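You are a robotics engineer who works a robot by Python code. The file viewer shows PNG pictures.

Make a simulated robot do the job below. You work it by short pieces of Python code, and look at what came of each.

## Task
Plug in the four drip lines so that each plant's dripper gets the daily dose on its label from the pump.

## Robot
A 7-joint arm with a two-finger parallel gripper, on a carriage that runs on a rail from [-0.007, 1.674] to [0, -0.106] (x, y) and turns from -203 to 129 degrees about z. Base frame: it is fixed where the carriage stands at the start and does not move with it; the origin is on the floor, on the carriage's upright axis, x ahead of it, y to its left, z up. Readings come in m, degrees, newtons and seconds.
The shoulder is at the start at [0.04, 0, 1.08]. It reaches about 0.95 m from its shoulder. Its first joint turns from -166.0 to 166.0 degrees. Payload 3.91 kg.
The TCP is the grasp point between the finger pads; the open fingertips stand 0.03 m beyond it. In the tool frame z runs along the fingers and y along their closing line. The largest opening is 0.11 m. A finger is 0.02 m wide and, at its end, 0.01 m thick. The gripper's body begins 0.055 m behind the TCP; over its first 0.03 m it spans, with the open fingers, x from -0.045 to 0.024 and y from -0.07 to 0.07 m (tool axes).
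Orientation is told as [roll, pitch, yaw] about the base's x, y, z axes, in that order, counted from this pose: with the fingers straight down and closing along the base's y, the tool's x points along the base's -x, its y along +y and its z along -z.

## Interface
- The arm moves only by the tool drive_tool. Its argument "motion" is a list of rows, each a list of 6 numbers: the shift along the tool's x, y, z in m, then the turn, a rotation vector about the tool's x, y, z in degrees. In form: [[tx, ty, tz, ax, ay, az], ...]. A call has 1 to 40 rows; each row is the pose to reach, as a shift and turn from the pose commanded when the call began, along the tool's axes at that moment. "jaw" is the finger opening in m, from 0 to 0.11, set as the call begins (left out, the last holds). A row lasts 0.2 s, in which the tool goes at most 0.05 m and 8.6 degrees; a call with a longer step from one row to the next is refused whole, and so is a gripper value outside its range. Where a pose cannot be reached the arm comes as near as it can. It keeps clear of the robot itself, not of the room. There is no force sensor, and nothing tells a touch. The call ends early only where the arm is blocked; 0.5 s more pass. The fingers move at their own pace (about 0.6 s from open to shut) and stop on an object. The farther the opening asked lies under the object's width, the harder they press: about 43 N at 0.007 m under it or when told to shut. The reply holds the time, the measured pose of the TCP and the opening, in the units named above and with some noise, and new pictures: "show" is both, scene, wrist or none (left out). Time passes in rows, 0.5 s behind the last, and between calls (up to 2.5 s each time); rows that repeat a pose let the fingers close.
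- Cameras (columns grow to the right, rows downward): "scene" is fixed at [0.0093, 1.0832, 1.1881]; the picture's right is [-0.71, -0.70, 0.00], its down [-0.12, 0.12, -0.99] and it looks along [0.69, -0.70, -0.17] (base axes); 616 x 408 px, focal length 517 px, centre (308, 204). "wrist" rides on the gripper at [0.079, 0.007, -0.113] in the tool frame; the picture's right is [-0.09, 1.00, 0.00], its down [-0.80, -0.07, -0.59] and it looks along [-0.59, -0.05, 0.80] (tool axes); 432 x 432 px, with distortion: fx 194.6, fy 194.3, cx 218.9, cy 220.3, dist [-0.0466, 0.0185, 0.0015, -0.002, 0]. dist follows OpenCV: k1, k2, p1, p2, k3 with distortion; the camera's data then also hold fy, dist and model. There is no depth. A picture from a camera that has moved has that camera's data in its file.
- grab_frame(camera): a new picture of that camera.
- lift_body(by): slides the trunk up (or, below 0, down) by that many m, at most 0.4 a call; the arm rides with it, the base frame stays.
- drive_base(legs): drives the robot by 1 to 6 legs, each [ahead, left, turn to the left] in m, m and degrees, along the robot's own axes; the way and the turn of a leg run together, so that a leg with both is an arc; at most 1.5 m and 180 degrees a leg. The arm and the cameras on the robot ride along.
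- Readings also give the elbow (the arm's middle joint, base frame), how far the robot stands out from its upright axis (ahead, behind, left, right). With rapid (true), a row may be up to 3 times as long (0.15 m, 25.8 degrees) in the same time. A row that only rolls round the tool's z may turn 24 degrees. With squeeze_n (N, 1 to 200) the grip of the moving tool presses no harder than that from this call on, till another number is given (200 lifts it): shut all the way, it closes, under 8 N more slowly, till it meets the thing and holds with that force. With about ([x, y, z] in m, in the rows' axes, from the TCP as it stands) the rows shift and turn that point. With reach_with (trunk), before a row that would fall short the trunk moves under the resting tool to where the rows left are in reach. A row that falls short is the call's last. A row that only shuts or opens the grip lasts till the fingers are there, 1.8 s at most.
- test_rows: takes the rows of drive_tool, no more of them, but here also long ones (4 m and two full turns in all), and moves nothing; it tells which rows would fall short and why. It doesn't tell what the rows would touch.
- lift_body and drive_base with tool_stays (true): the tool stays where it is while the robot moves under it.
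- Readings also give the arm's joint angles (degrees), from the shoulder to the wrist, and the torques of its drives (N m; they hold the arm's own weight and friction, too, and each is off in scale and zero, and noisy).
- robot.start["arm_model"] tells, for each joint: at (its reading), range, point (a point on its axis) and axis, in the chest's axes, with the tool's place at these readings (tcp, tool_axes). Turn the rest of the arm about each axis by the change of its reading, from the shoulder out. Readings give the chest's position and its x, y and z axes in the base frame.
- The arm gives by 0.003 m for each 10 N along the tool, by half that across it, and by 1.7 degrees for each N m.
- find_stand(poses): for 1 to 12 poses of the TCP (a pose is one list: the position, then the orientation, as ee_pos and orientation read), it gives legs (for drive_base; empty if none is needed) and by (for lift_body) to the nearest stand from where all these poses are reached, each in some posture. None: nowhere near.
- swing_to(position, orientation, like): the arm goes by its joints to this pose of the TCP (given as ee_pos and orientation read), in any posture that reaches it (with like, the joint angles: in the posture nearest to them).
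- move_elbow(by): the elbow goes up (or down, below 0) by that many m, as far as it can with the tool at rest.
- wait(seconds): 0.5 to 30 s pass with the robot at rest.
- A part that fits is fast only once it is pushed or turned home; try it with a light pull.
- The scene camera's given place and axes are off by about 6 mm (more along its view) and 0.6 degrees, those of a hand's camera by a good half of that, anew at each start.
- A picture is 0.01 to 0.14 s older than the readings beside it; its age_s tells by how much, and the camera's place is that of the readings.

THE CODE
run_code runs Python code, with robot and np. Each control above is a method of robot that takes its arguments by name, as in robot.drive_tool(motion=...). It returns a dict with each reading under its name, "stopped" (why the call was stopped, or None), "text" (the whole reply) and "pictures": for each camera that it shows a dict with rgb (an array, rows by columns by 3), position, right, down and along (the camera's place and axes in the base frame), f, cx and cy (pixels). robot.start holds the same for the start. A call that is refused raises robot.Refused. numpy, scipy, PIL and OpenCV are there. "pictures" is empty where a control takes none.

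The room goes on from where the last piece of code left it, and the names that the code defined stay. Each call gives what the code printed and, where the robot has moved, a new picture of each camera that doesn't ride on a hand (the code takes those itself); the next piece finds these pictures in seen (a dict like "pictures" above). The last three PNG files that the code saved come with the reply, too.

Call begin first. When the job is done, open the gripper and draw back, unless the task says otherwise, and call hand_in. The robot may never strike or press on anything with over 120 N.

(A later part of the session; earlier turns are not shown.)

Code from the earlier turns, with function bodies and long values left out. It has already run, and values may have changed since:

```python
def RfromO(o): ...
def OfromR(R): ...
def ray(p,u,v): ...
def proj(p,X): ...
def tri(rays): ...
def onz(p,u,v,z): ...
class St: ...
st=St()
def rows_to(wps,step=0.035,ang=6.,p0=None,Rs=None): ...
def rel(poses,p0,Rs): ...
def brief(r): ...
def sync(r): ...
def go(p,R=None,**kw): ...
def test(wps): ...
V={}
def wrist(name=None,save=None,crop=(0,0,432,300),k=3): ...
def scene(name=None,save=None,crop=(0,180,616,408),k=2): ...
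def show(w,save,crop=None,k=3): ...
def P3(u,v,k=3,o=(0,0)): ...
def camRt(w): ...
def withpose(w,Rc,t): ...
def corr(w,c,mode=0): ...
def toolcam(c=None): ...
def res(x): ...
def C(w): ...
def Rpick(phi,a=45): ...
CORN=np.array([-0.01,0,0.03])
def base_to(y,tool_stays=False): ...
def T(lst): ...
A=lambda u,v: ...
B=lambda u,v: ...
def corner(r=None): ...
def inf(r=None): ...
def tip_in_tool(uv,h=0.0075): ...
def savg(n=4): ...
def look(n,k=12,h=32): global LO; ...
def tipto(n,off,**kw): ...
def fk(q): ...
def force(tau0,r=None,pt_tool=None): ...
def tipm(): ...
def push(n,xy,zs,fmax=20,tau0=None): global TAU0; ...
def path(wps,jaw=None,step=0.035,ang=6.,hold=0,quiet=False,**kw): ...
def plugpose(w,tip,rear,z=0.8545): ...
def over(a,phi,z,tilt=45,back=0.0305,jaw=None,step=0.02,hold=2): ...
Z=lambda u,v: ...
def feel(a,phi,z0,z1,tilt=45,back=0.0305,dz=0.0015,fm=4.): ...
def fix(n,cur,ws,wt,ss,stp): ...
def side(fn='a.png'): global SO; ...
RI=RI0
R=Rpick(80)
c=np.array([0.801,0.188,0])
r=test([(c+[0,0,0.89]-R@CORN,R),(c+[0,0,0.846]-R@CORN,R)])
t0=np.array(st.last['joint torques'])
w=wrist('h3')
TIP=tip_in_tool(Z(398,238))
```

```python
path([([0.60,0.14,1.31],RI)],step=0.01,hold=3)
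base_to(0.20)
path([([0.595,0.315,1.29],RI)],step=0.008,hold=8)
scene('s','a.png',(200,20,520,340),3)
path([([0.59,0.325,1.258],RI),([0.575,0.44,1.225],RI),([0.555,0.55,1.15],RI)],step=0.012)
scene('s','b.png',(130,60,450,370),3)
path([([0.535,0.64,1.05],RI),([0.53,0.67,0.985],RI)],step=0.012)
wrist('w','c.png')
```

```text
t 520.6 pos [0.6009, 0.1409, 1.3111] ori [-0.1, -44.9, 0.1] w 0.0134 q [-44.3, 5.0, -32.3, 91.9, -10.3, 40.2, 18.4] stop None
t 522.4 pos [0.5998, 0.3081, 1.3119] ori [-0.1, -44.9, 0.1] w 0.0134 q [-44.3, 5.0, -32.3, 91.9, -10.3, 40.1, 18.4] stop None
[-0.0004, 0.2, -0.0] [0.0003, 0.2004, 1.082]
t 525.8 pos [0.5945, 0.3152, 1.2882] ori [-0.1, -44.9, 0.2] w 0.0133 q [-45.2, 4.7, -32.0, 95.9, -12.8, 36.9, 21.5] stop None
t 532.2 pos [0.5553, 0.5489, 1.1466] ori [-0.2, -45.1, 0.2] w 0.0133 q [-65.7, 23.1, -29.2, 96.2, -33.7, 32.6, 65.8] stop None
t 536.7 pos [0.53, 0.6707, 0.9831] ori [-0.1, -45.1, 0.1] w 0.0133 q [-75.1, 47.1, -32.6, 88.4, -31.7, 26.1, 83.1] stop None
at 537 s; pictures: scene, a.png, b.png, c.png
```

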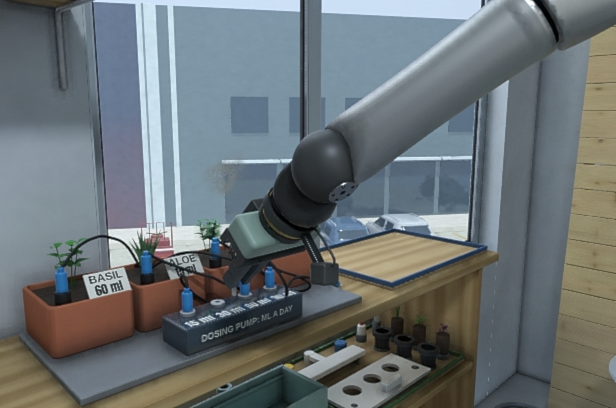

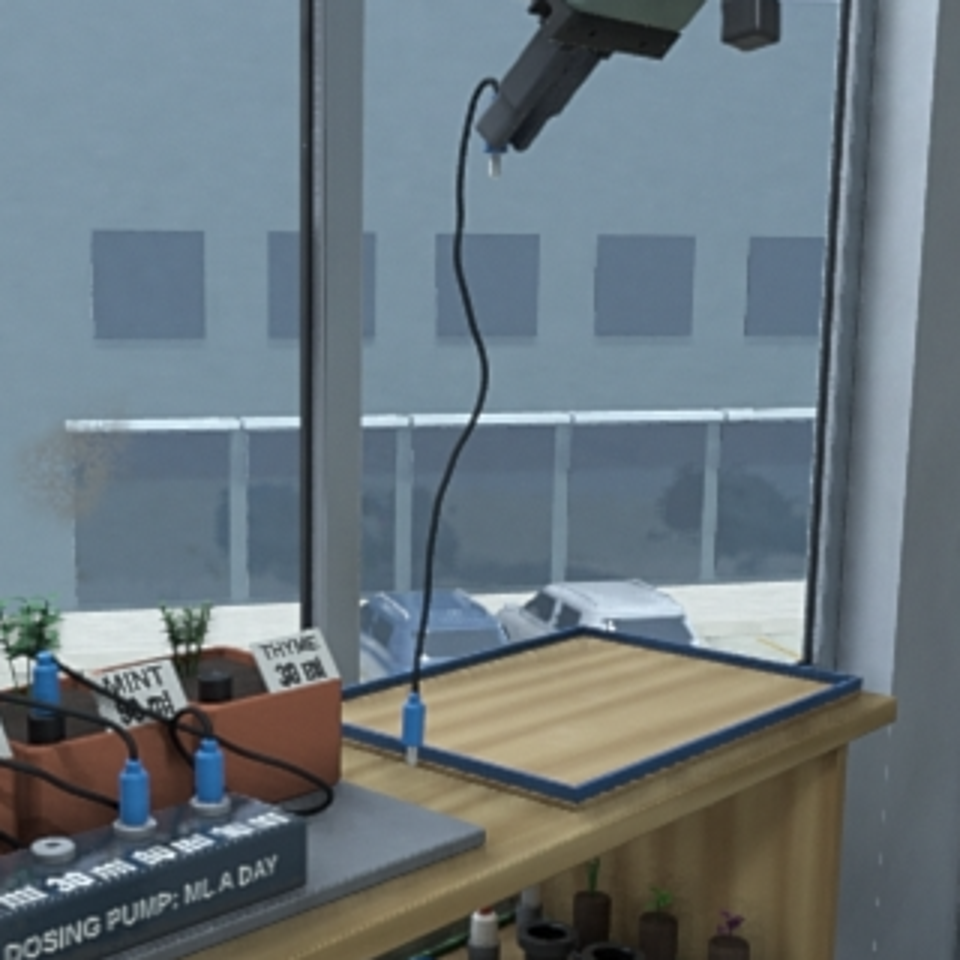

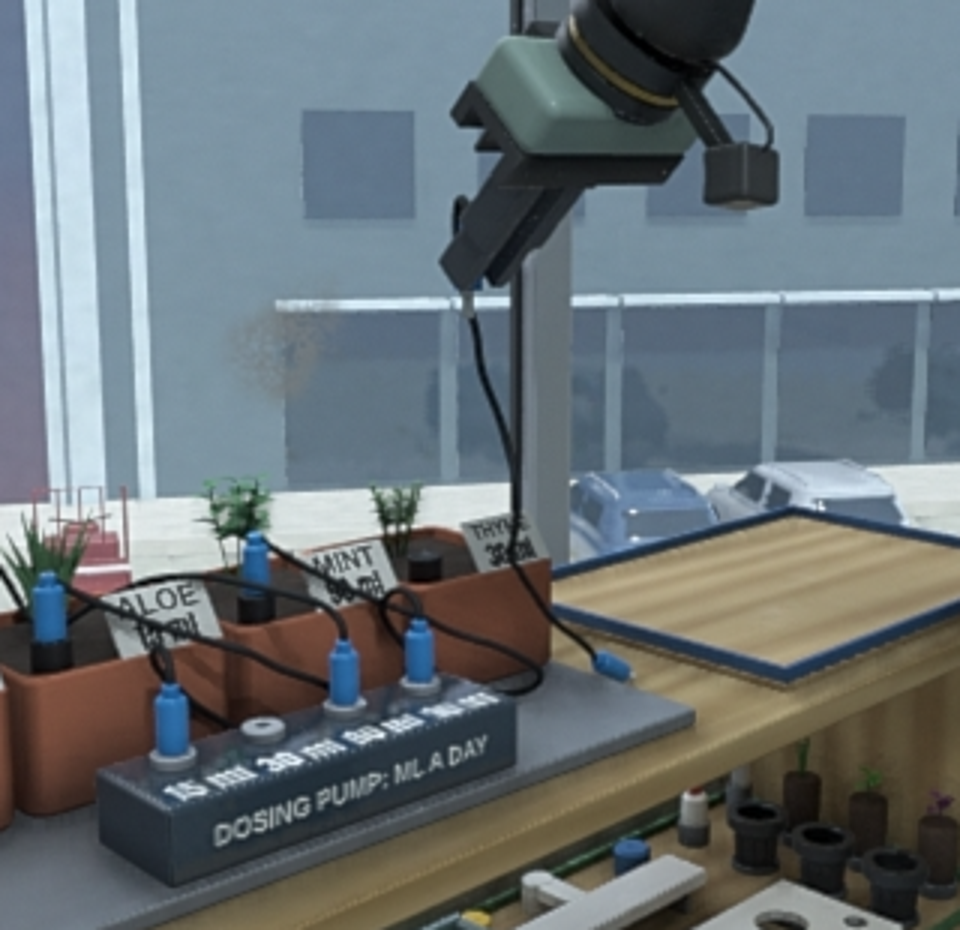

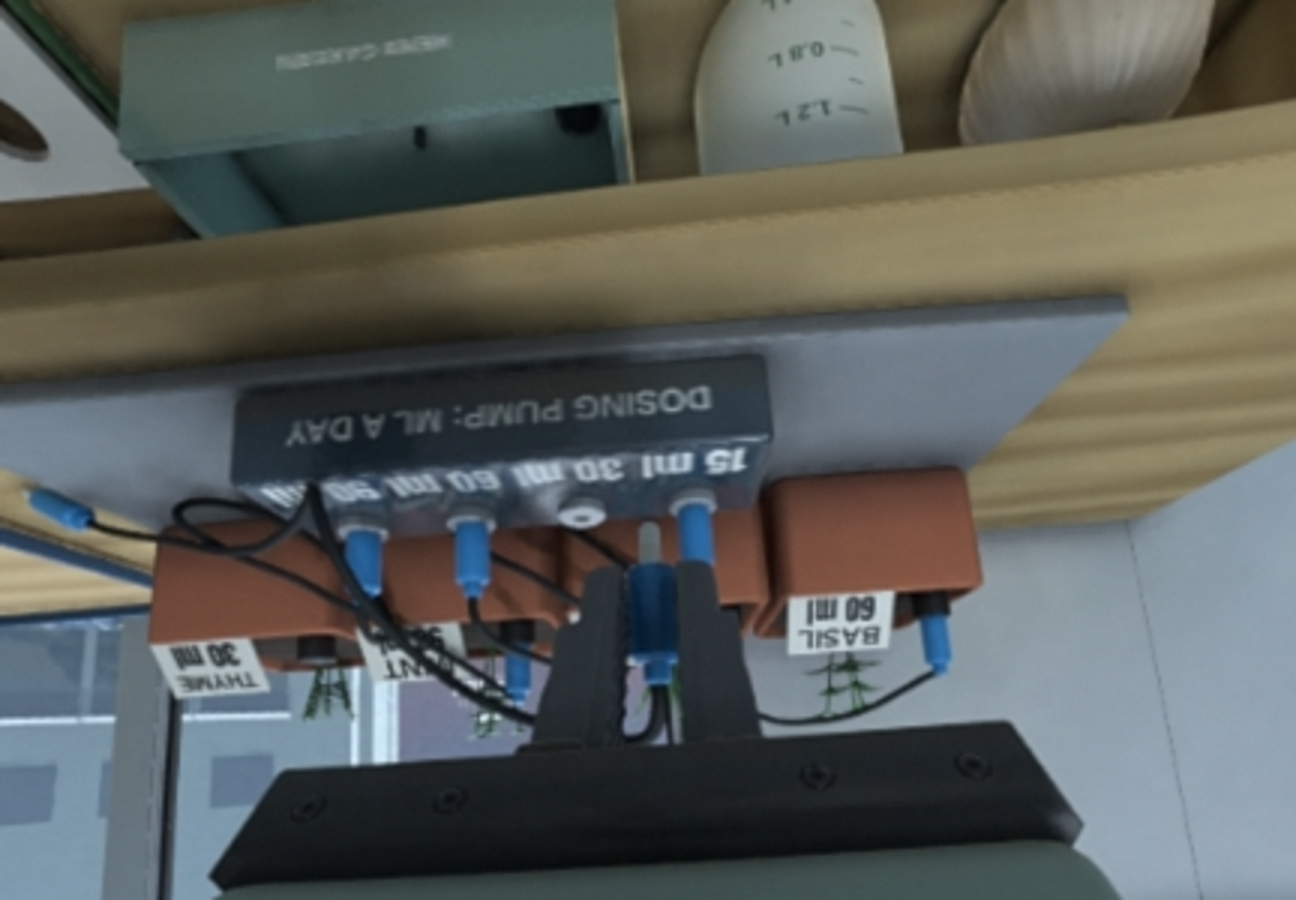

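```python
plugpose(V['w'],P3(22,492),P3(92,522),0.856)
path([([0.47,0.62,1.02],RI),([0.40,0.62,1.02],RI)],step=0.012,hold=2)
scene('s','a.png',(200,130,520,380),4);wrist('w','b.png')
```

```text
tip [0.6377 0.3522 0.856 ] len 0.03823178864703422 phi 173.21272916375872
t 540.0 pos [0.3999, 0.6197, 1.0178] ori [-0.1, -45.0, 0.1] w 0.0133 q [-99.1, 34.3, -46.4, 112.0, -38.1, 25.1, 95.5] stop None
at 541 s; pictures: scene, a.png, b.png
```

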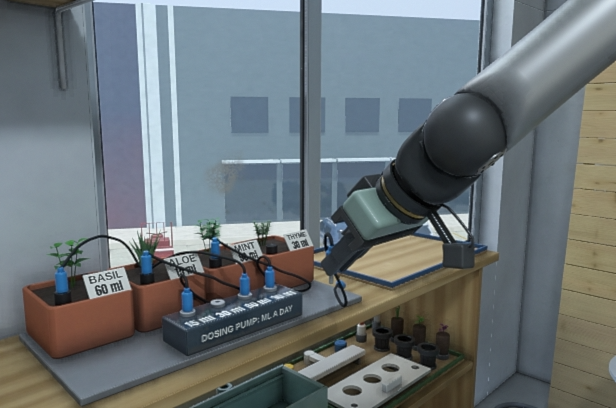

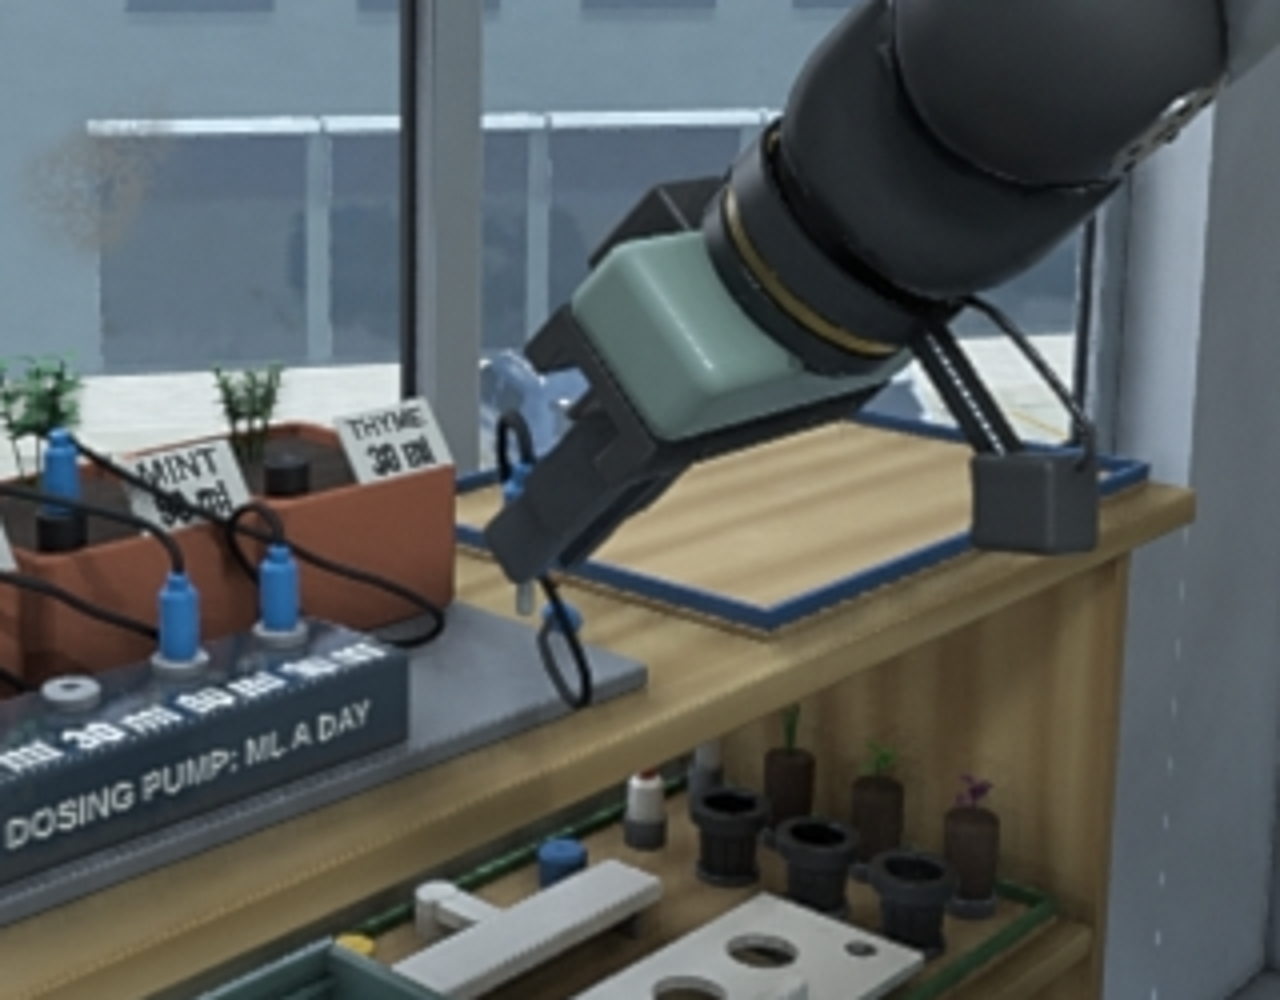

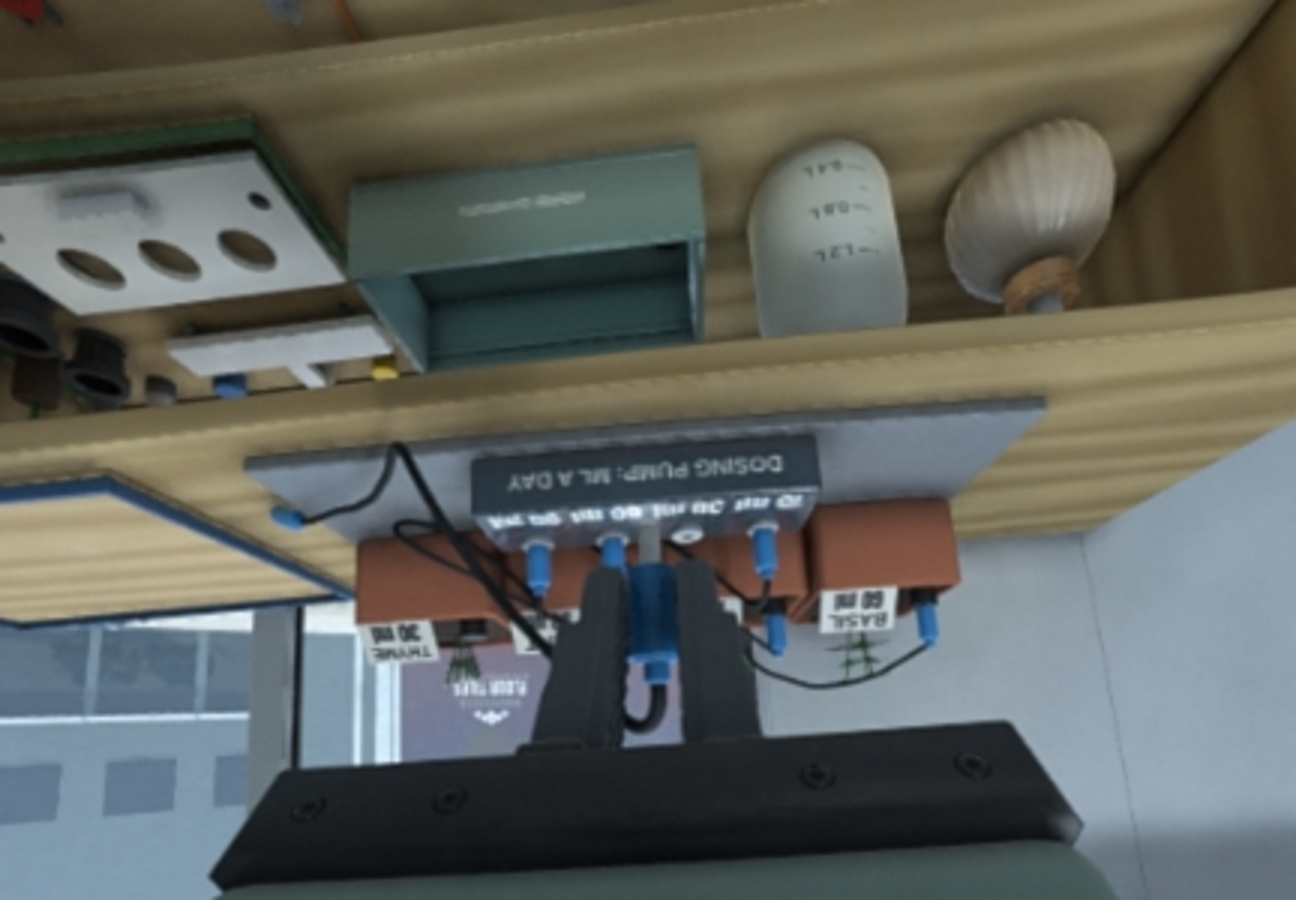

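```python
path([([0.50,0.50,1.12],RI),([0.57,0.37,1.23],RI),([0.58,0.35,1.31],RI)],step=0.015,hold=3)
scene('s','a.png',(200,20,520,340),3)
path([([0.61,0.16,1.31],RI)],step=0.012)
base_to(0.04)
path([([0.615,0.0,1.295],RI)],step=0.008,hold=8)
scene('s','b.png',(250,20,570,340),3)
path([([0.615,0.02,1.265],RI),([0.61,0.14,1.235],RI),([0.605,0.26,1.17],RI),([0.60,0.37,1.08],RI),([0.60,0.46,1.02],RI)],step=0.012)
scene('s','c.png',(200,130,520,380),4)
```

```text
t 547.8 pos [0.5783, 0.3513, 1.3091] ori [-0.1, -45.0, 0.1] w 0.0133 q [-59.8, 4.2, -41.8, 93.5, -16.3, 41.4, 27.3] stop None
t 551.8 pos [0.6114, 0.1603, 1.3104] ori [-0.1, -45.0, 0.1] w 0.0133 q [-36.7, 5.9, -46.4, 92.3, 15.4, 39.5, -15.8] stop None
t 553.6 pos [0.6105, -0.0016, 1.309] ori [-0.1, -45.0, 0.1] w 0.0133 q [-36.8, 5.9, -46.4, 92.4, 15.3, 39.5, -15.6] stop None
[0.0028, 0.0413, 0.2] [-0.0014, 0.0393, 1.0809]
t 556.7 pos [0.6162, 0.0007, 1.2955] ori [-0.1, -45.0, 0.2] w 0.0133 q [-36.4, 6.9, -45.9, 93.7, 16.5, 37.5, -16.3] stop None
t 568.2 pos [0.6003, 0.4591, 1.0203] ori [0.0, -45.1, 0.1] w 0.0133 q [-74.0, 49.7, -46.3, 85.2, 1.3, 22.9, 49.0] stop None
at 569 s; pictures: scene, a.png, b.png, c.png
```

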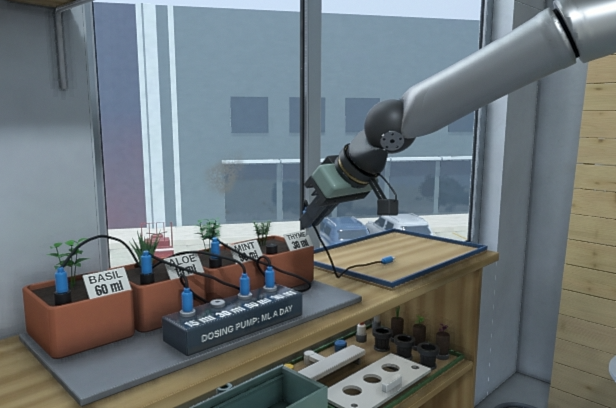

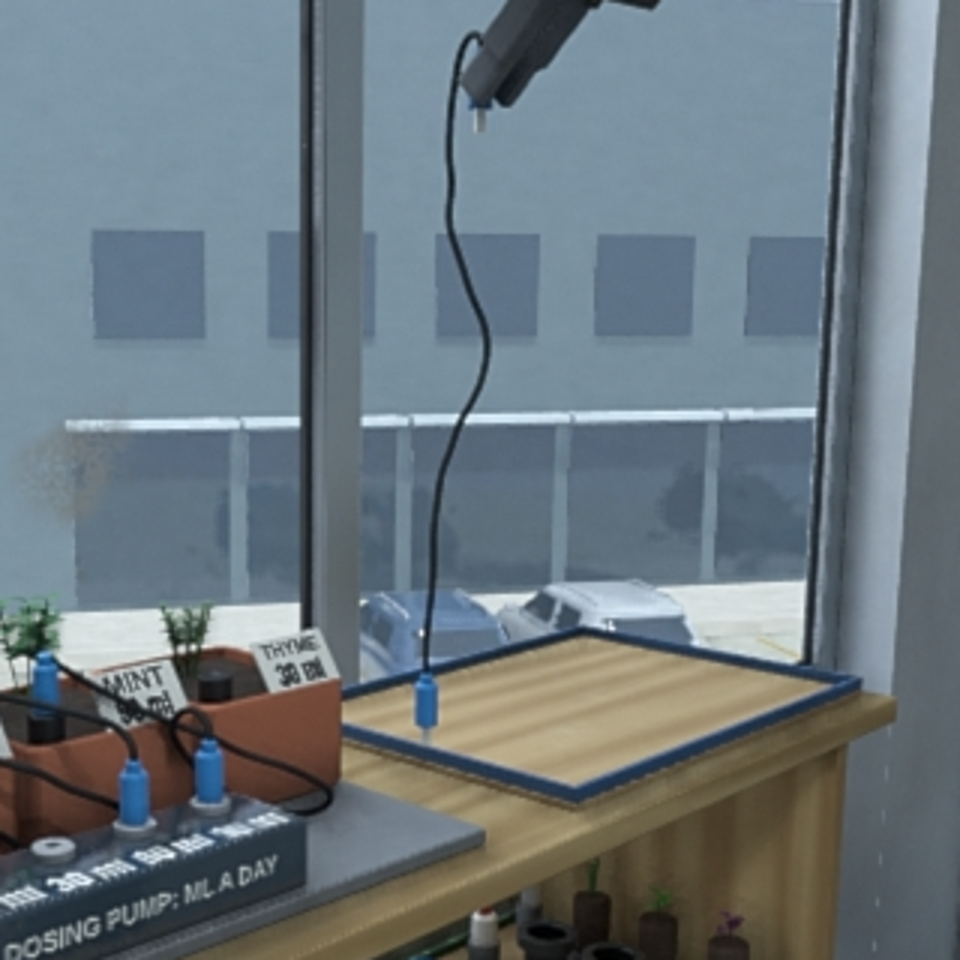

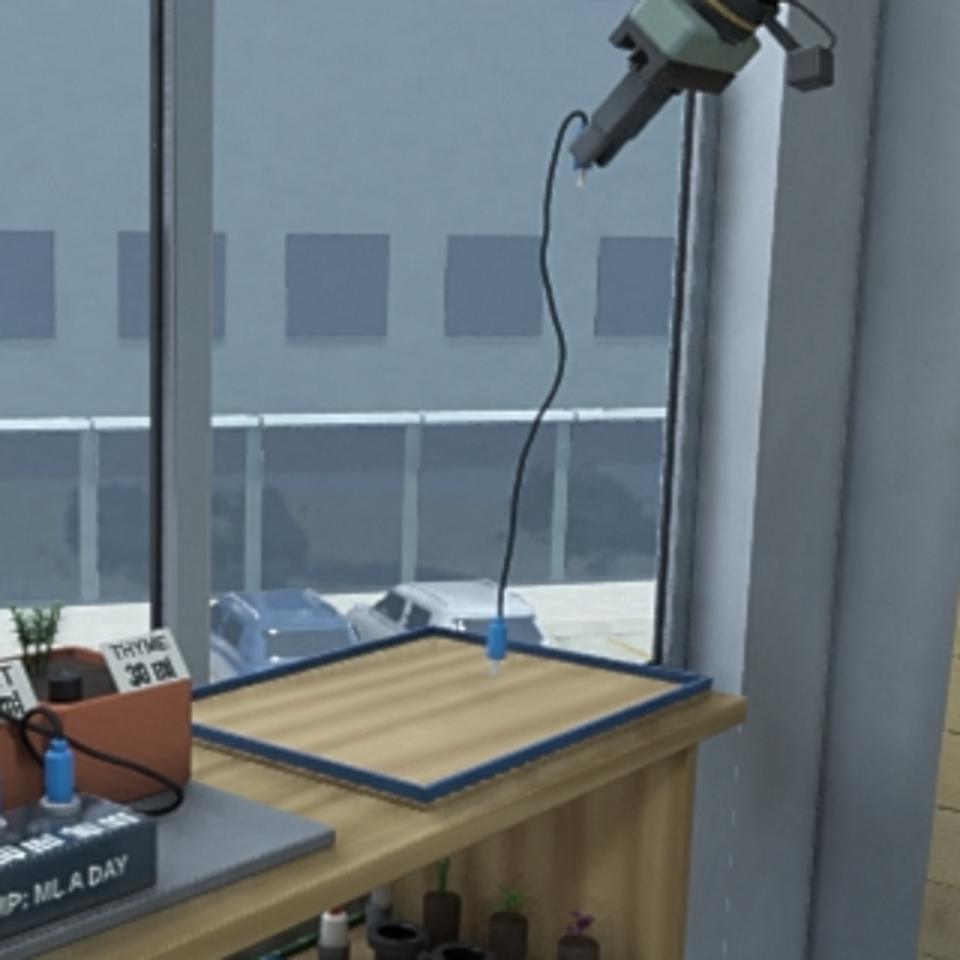

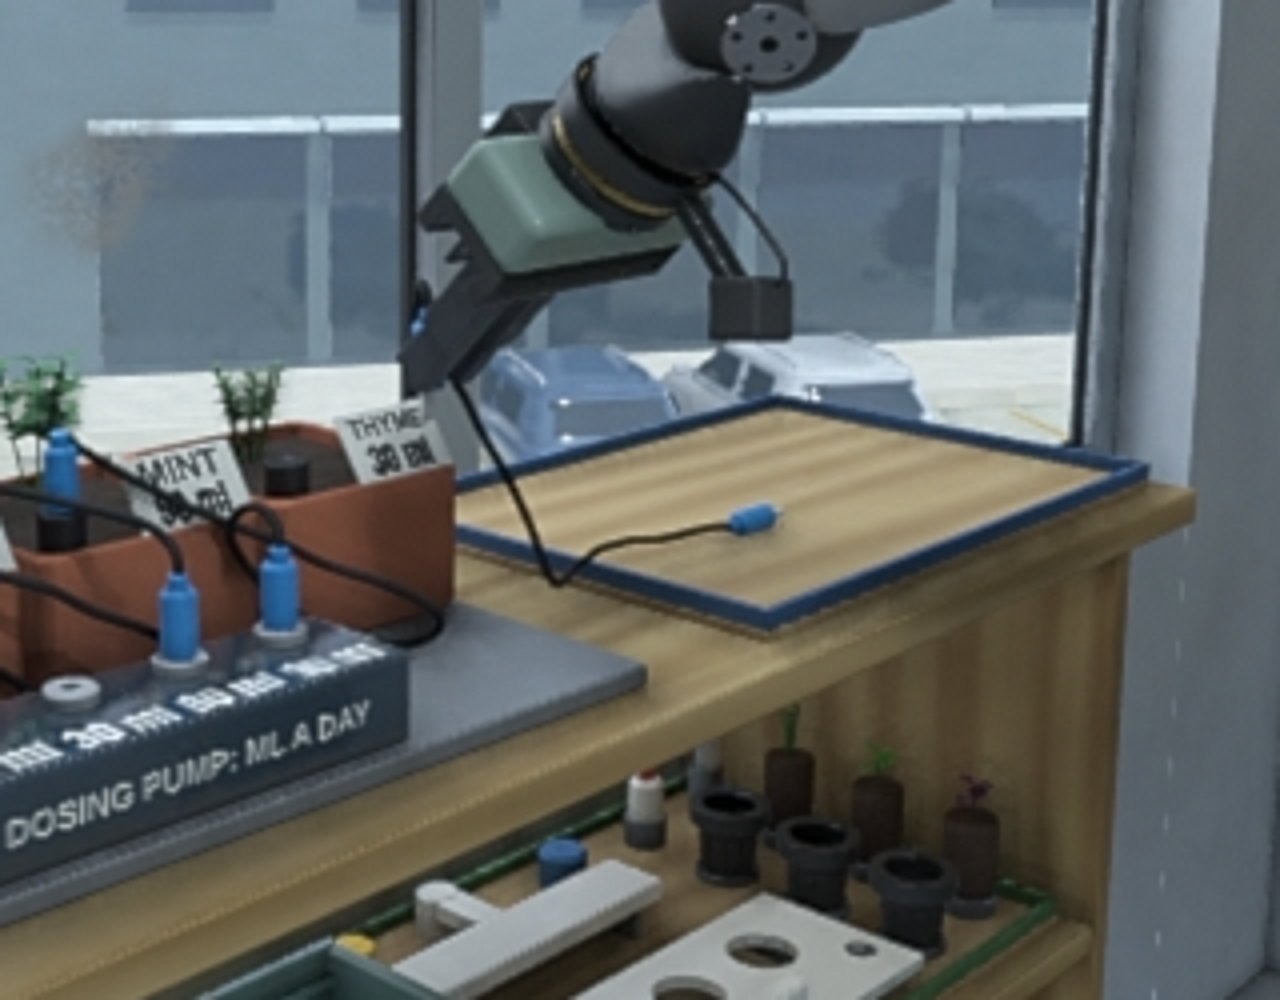

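```python
tipto('thyme',[-20,0,25],step=0.012);tipto('thyme',[-1,0,6],step=0.008,hold=2)
scene('s','a.png',(130,130,450,380),4);wrist('w','b.png');look('thyme')
```

```text
tip [0.7199 0.452  0.9419] tip-sock mm [-2.5  0.4  4.6] cmd [-1.  0.  6.]
pred wrist: sock [312. 206.] tip [309. 261.]  scene: sock [934. 614.] tip [945. 580.]
at 576 s; pictures: scene, a.png, b.png, look.png
```

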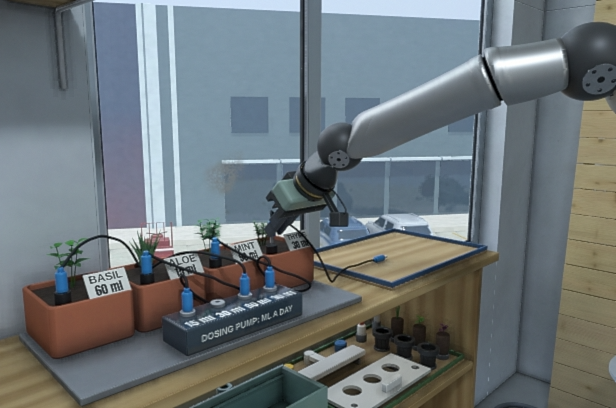

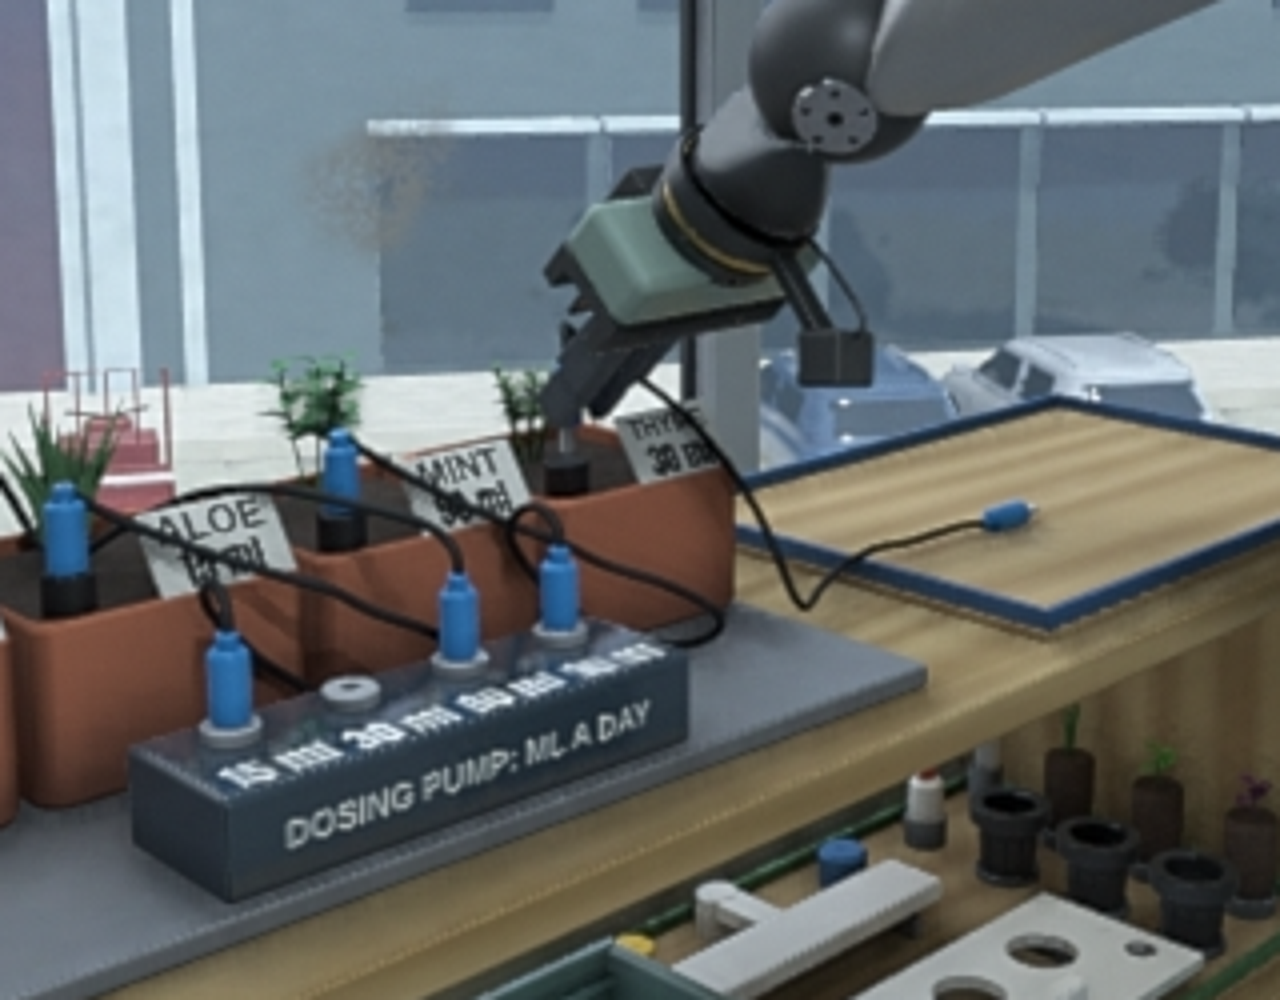

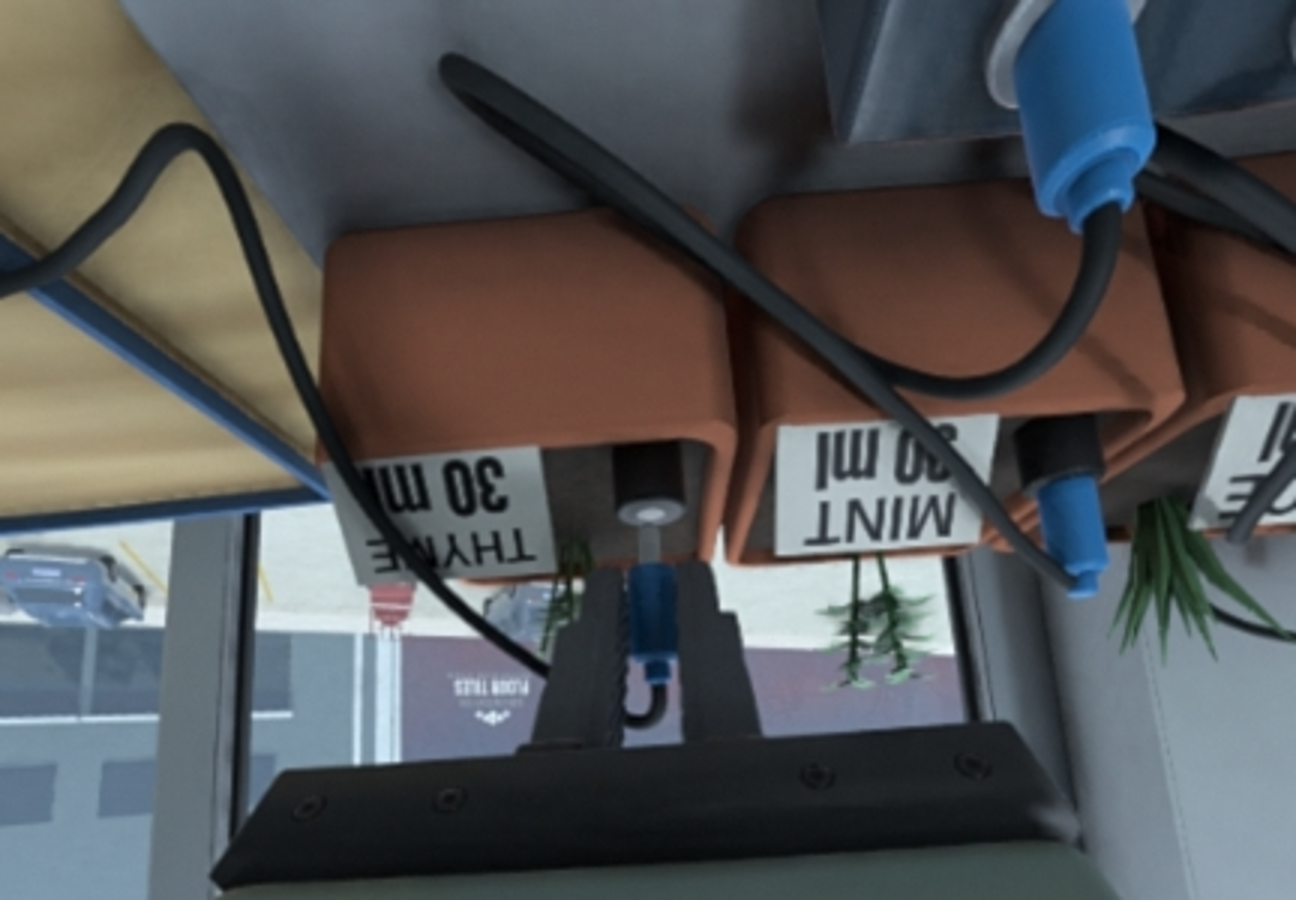

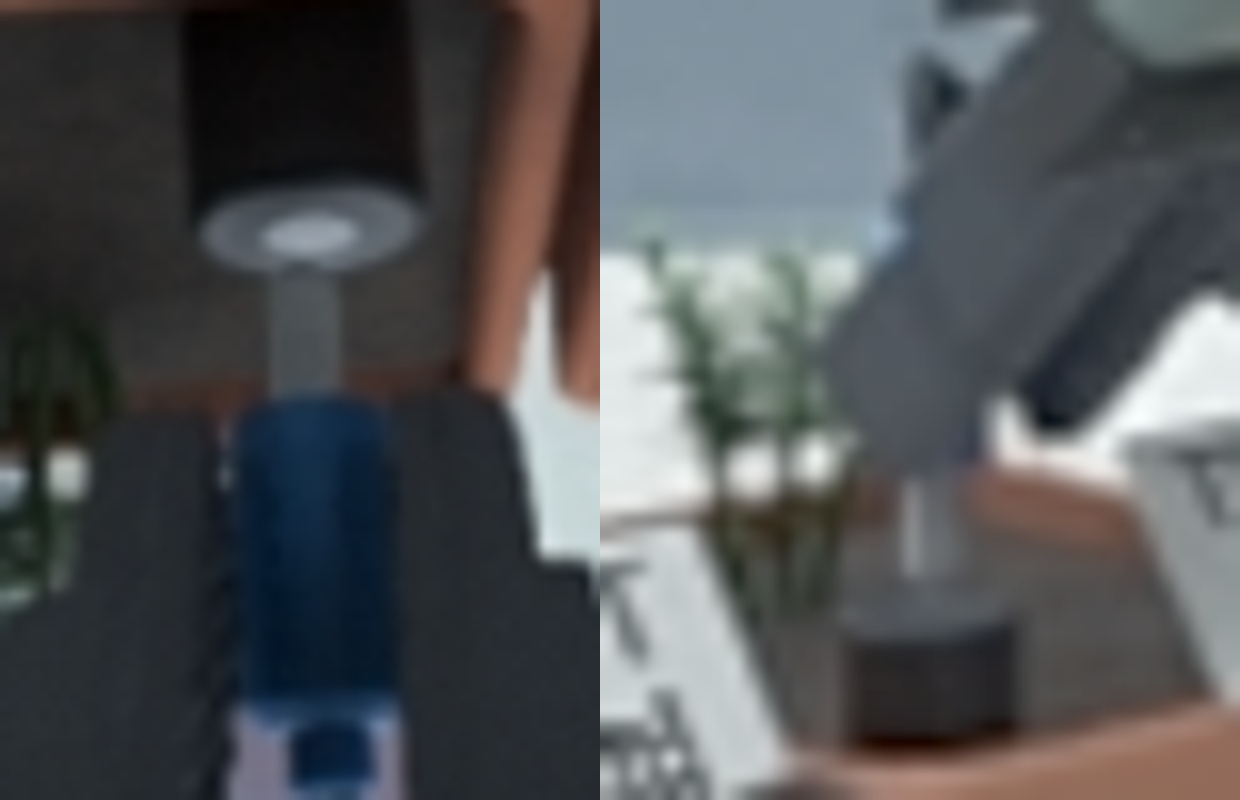

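```python
xy=fix('thyme',(-1,0),311,304,931,934)
xy=(xy[0]+0.4,xy[1])
tipto('thyme',[xy[0],xy[1],3],hold=1)
push('thyme',xy,[1,-1,-3,-5,-7],fmax=7);look('thyme')
```

```text
err 0.14 -0.59
1 tip [-1.9  0.1  1.3] F [-0.1 -0.4  0.7] [0.0, -45.1, 0.1] 0.0133
-1 tip [-0.7  1.1  0.4] F [0.5 0.3 2.5] [-0.2, -45.3, 0.2] 0.0133
-3 tip [-1.2  0.7 -3.1] F [-0.2  0.6  2.4] [0.0, -45.1, 0.2] 0.0133
-5 tip [-1.8  1.1 -3.1] F [-2.6 -0.3  4. ] [-0.1, -45.1, 0.0] 0.0133
-7 tip [-3.3  1.5 -4.8] F [-3.2 -0.5  3. ] [-0.2, -44.8, 0.0] 0.0133
tip [0.719  0.453  0.9324] tip-sock mm [-3.3  1.5 -4.8] cmd [-0.7  0.6 -7. ]
pred wrist: sock [293. 336.] tip [309. 261.]  scene: sock [934. 614.] tip [944. 661.]
at 584 s; pictures: scene, look.png
```

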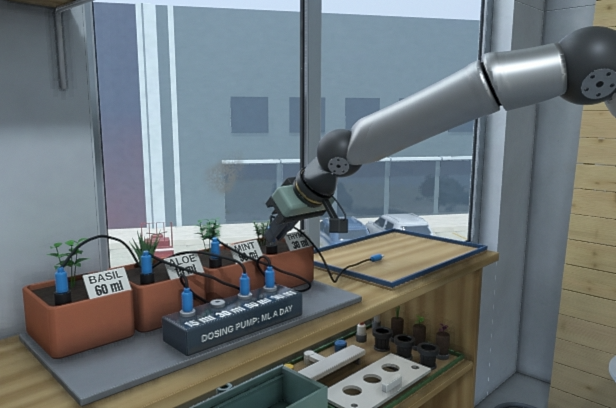

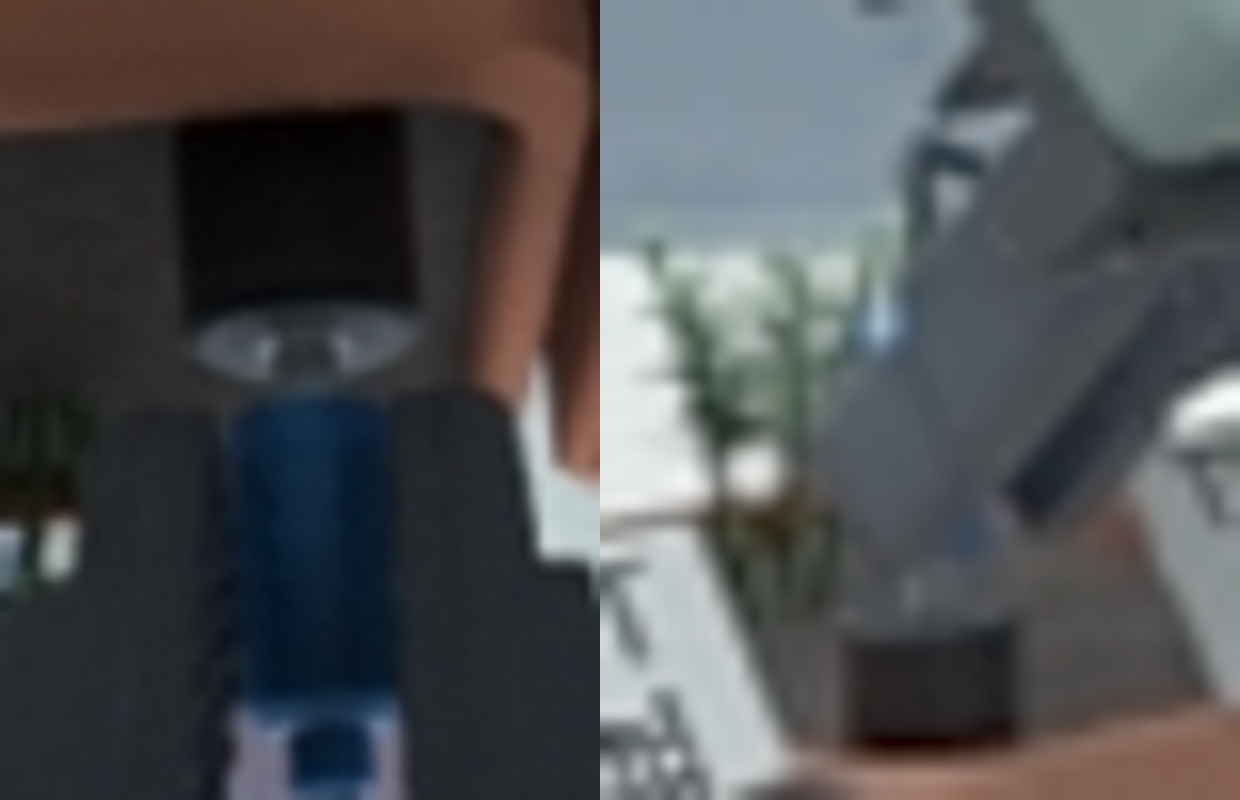

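```python
xy=(-1.4,0.6)
push('thyme',xy,[-9,-11,-13,-15,-17,-19,-21,-23],fmax=17,tau0=1);look('thyme')
push('thyme',xy,[-17,-12,-9.5,-14,-19,-23,-18,-13.5],fmax=25,tau0=1)
```

```text
-9 tip [-2.4  1.1 -5. ] F [-0.3  1.1  3.5] [0.2, -45.2, 0.1] 0.0133
-11 tip [-2.6  2.  -5.7] F [-0.2  0.9  5.4] [0.2, -45.3, 0.1] 0.0133
-13 tip [-2.2  1.9 -7.3] F [1.4 0.3 8.1] [0.1, -45.7, 0.1] 0.0133
-15 tip [-2.2  1.8 -7.7] F [-0.3  0.4 10.3] [0.2, -45.7, 0.1] 0.0133
-17 tip [ -1.9   1.3 -11. ] F [1.1 1.3 8. ] [0.1, -45.5, 0.1] 0.0133
-19 tip [ -2.    2.1 -11.9] F [0.2 1.8 9.6] [0.1, -45.5, 0.1] 0.0133
-21 tip [ -2.    2.1 -11.9] F [ 0.6  2.1 12.4] [0.2, -45.6, 0.1] 0.0133
-23 tip [ -2.    2.1 -12. ] F [ 1.7  1.3 14.3] [0.2, -45.8, 0.0] 0.0133
tip [0.7204 0.4537 0.9253] tip-sock mm [ -2.    2.1 -12. ] cmd [ -1.4   0.6 -23. ]
pred wrist: sock [312. 405.] tip [309. 261.]  scene: sock [934. 614.] tip [932. 719.]
-17 tip [ -1.9   2.1 -11.9] F [0.9 1.2 6.8] [0.0, -45.5, 0.1] 0.0133
-12 tip [ -2.1   2.1 -11.9] F [ 0.   1.8 -2. ] [0.0, -44.9, 0.1] 0.0133
-9.5 tip [ -1.6   0.8 -12.3] F [-2.6  2.3 -6.2] [0.0, -44.5, 0.0] 0.0133
-14 tip [ -1.5   0.8 -12.3] F [-2.3  1.8  0.1] [0.0, -44.9, 0.2] 0.0133
-19 tip [ -1.4   0.9 -12.3] F [-0.3  1.7  7.9] [0.1, -45.4, 0.1] 0.0133
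-23 tip [ -1.7   1.5 -12.2] F [ 0.7  1.5 14.2] [0.1, -45.8, 0.0] 0.0133
-18 tip [ -1.8   1.5 -12.2] F [0.3 1.9 8. ] [0.0, -45.5, 0.1] 0.0133
-13.5 tip [ -1.9   1.6 -12.2] F [-2.3  2.8 -0.2] [0.2, -44.8, 0.0] 0.0133
at 600 s; pictures: scene, look.png
```

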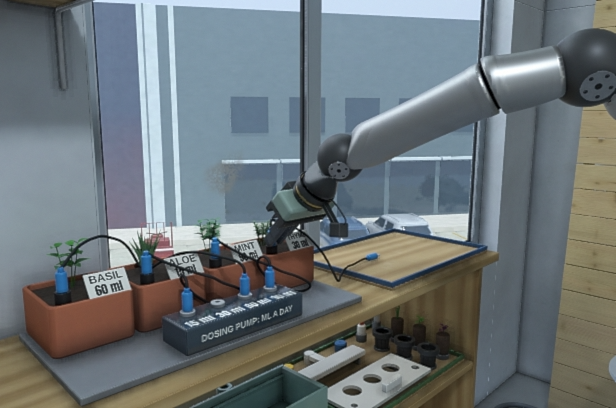

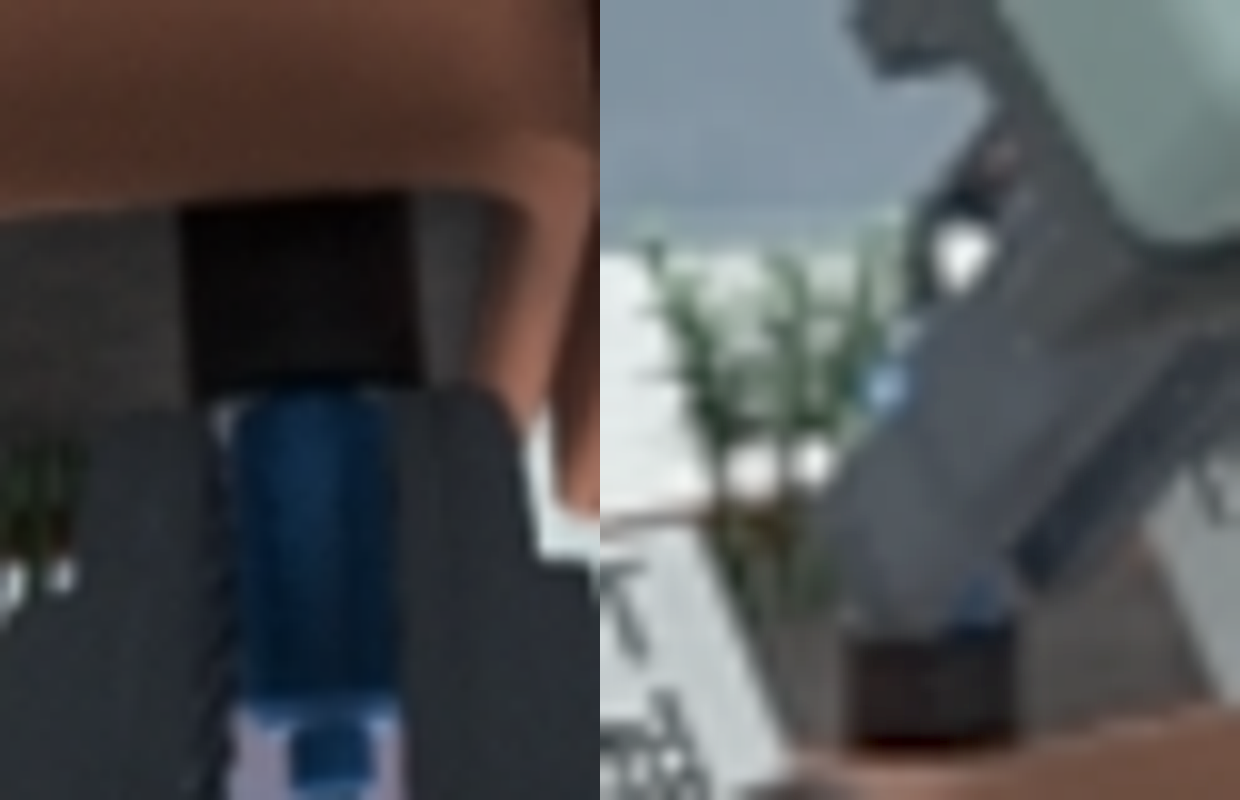

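```python
go(st.p,RI,jaw=0.025,hold=2)
go(st.p+np.array([-0.045,0,0.035]),RI,step=0.008)
wrist('w','a.png')
path([([0.62,0.43,1.08],RI),([0.62,0.28,1.06],RfromO([0,0,20]))],jaw=0.04)
R=Rpick(-85,30);path([([0.66,0.17,1.02],RfromO([0,10,90])),(np.array([0.70,0.125,0.94])-R@CORN,R)],hold=1)
wrist('k1','b.png');scene('s','c.png',(130,180,450,380),4)
```

```text
t 601.4 pos [0.7008, 0.4493, 0.9672] ori [0.2, -44.8, 0.0] w 0.0254 q [-57.6, 60.7, -38.0, 66.5, 3.6, 24.4, 44.1] stop None
t 603.4 pos [0.6546, 0.4501, 1.0035] ori [0.2, -44.8, 0.0] w 0.0254 q [-64.6, 53.7, -41.2, 76.6, 2.2, 23.4, 45.5] stop None
t 606.3 pos [0.619, 0.2805, 1.0596] ori [0.0, 0.0, 20.2] w 0.0405 q [-32.7, 41.4, -18.1, 68.7, 12.5, 71.8, -5.3] stop None
t 610.0 pos [0.7021, 0.1321, 0.9726] ori [-0.2, 29.9, 95.3] w 0.0405 q [-23.1, 56.6, -13.9, 58.4, -19.0, 71.9, -73.4] stop None
at 610 s; pictures: scene, a.png, b.png, c.png
```

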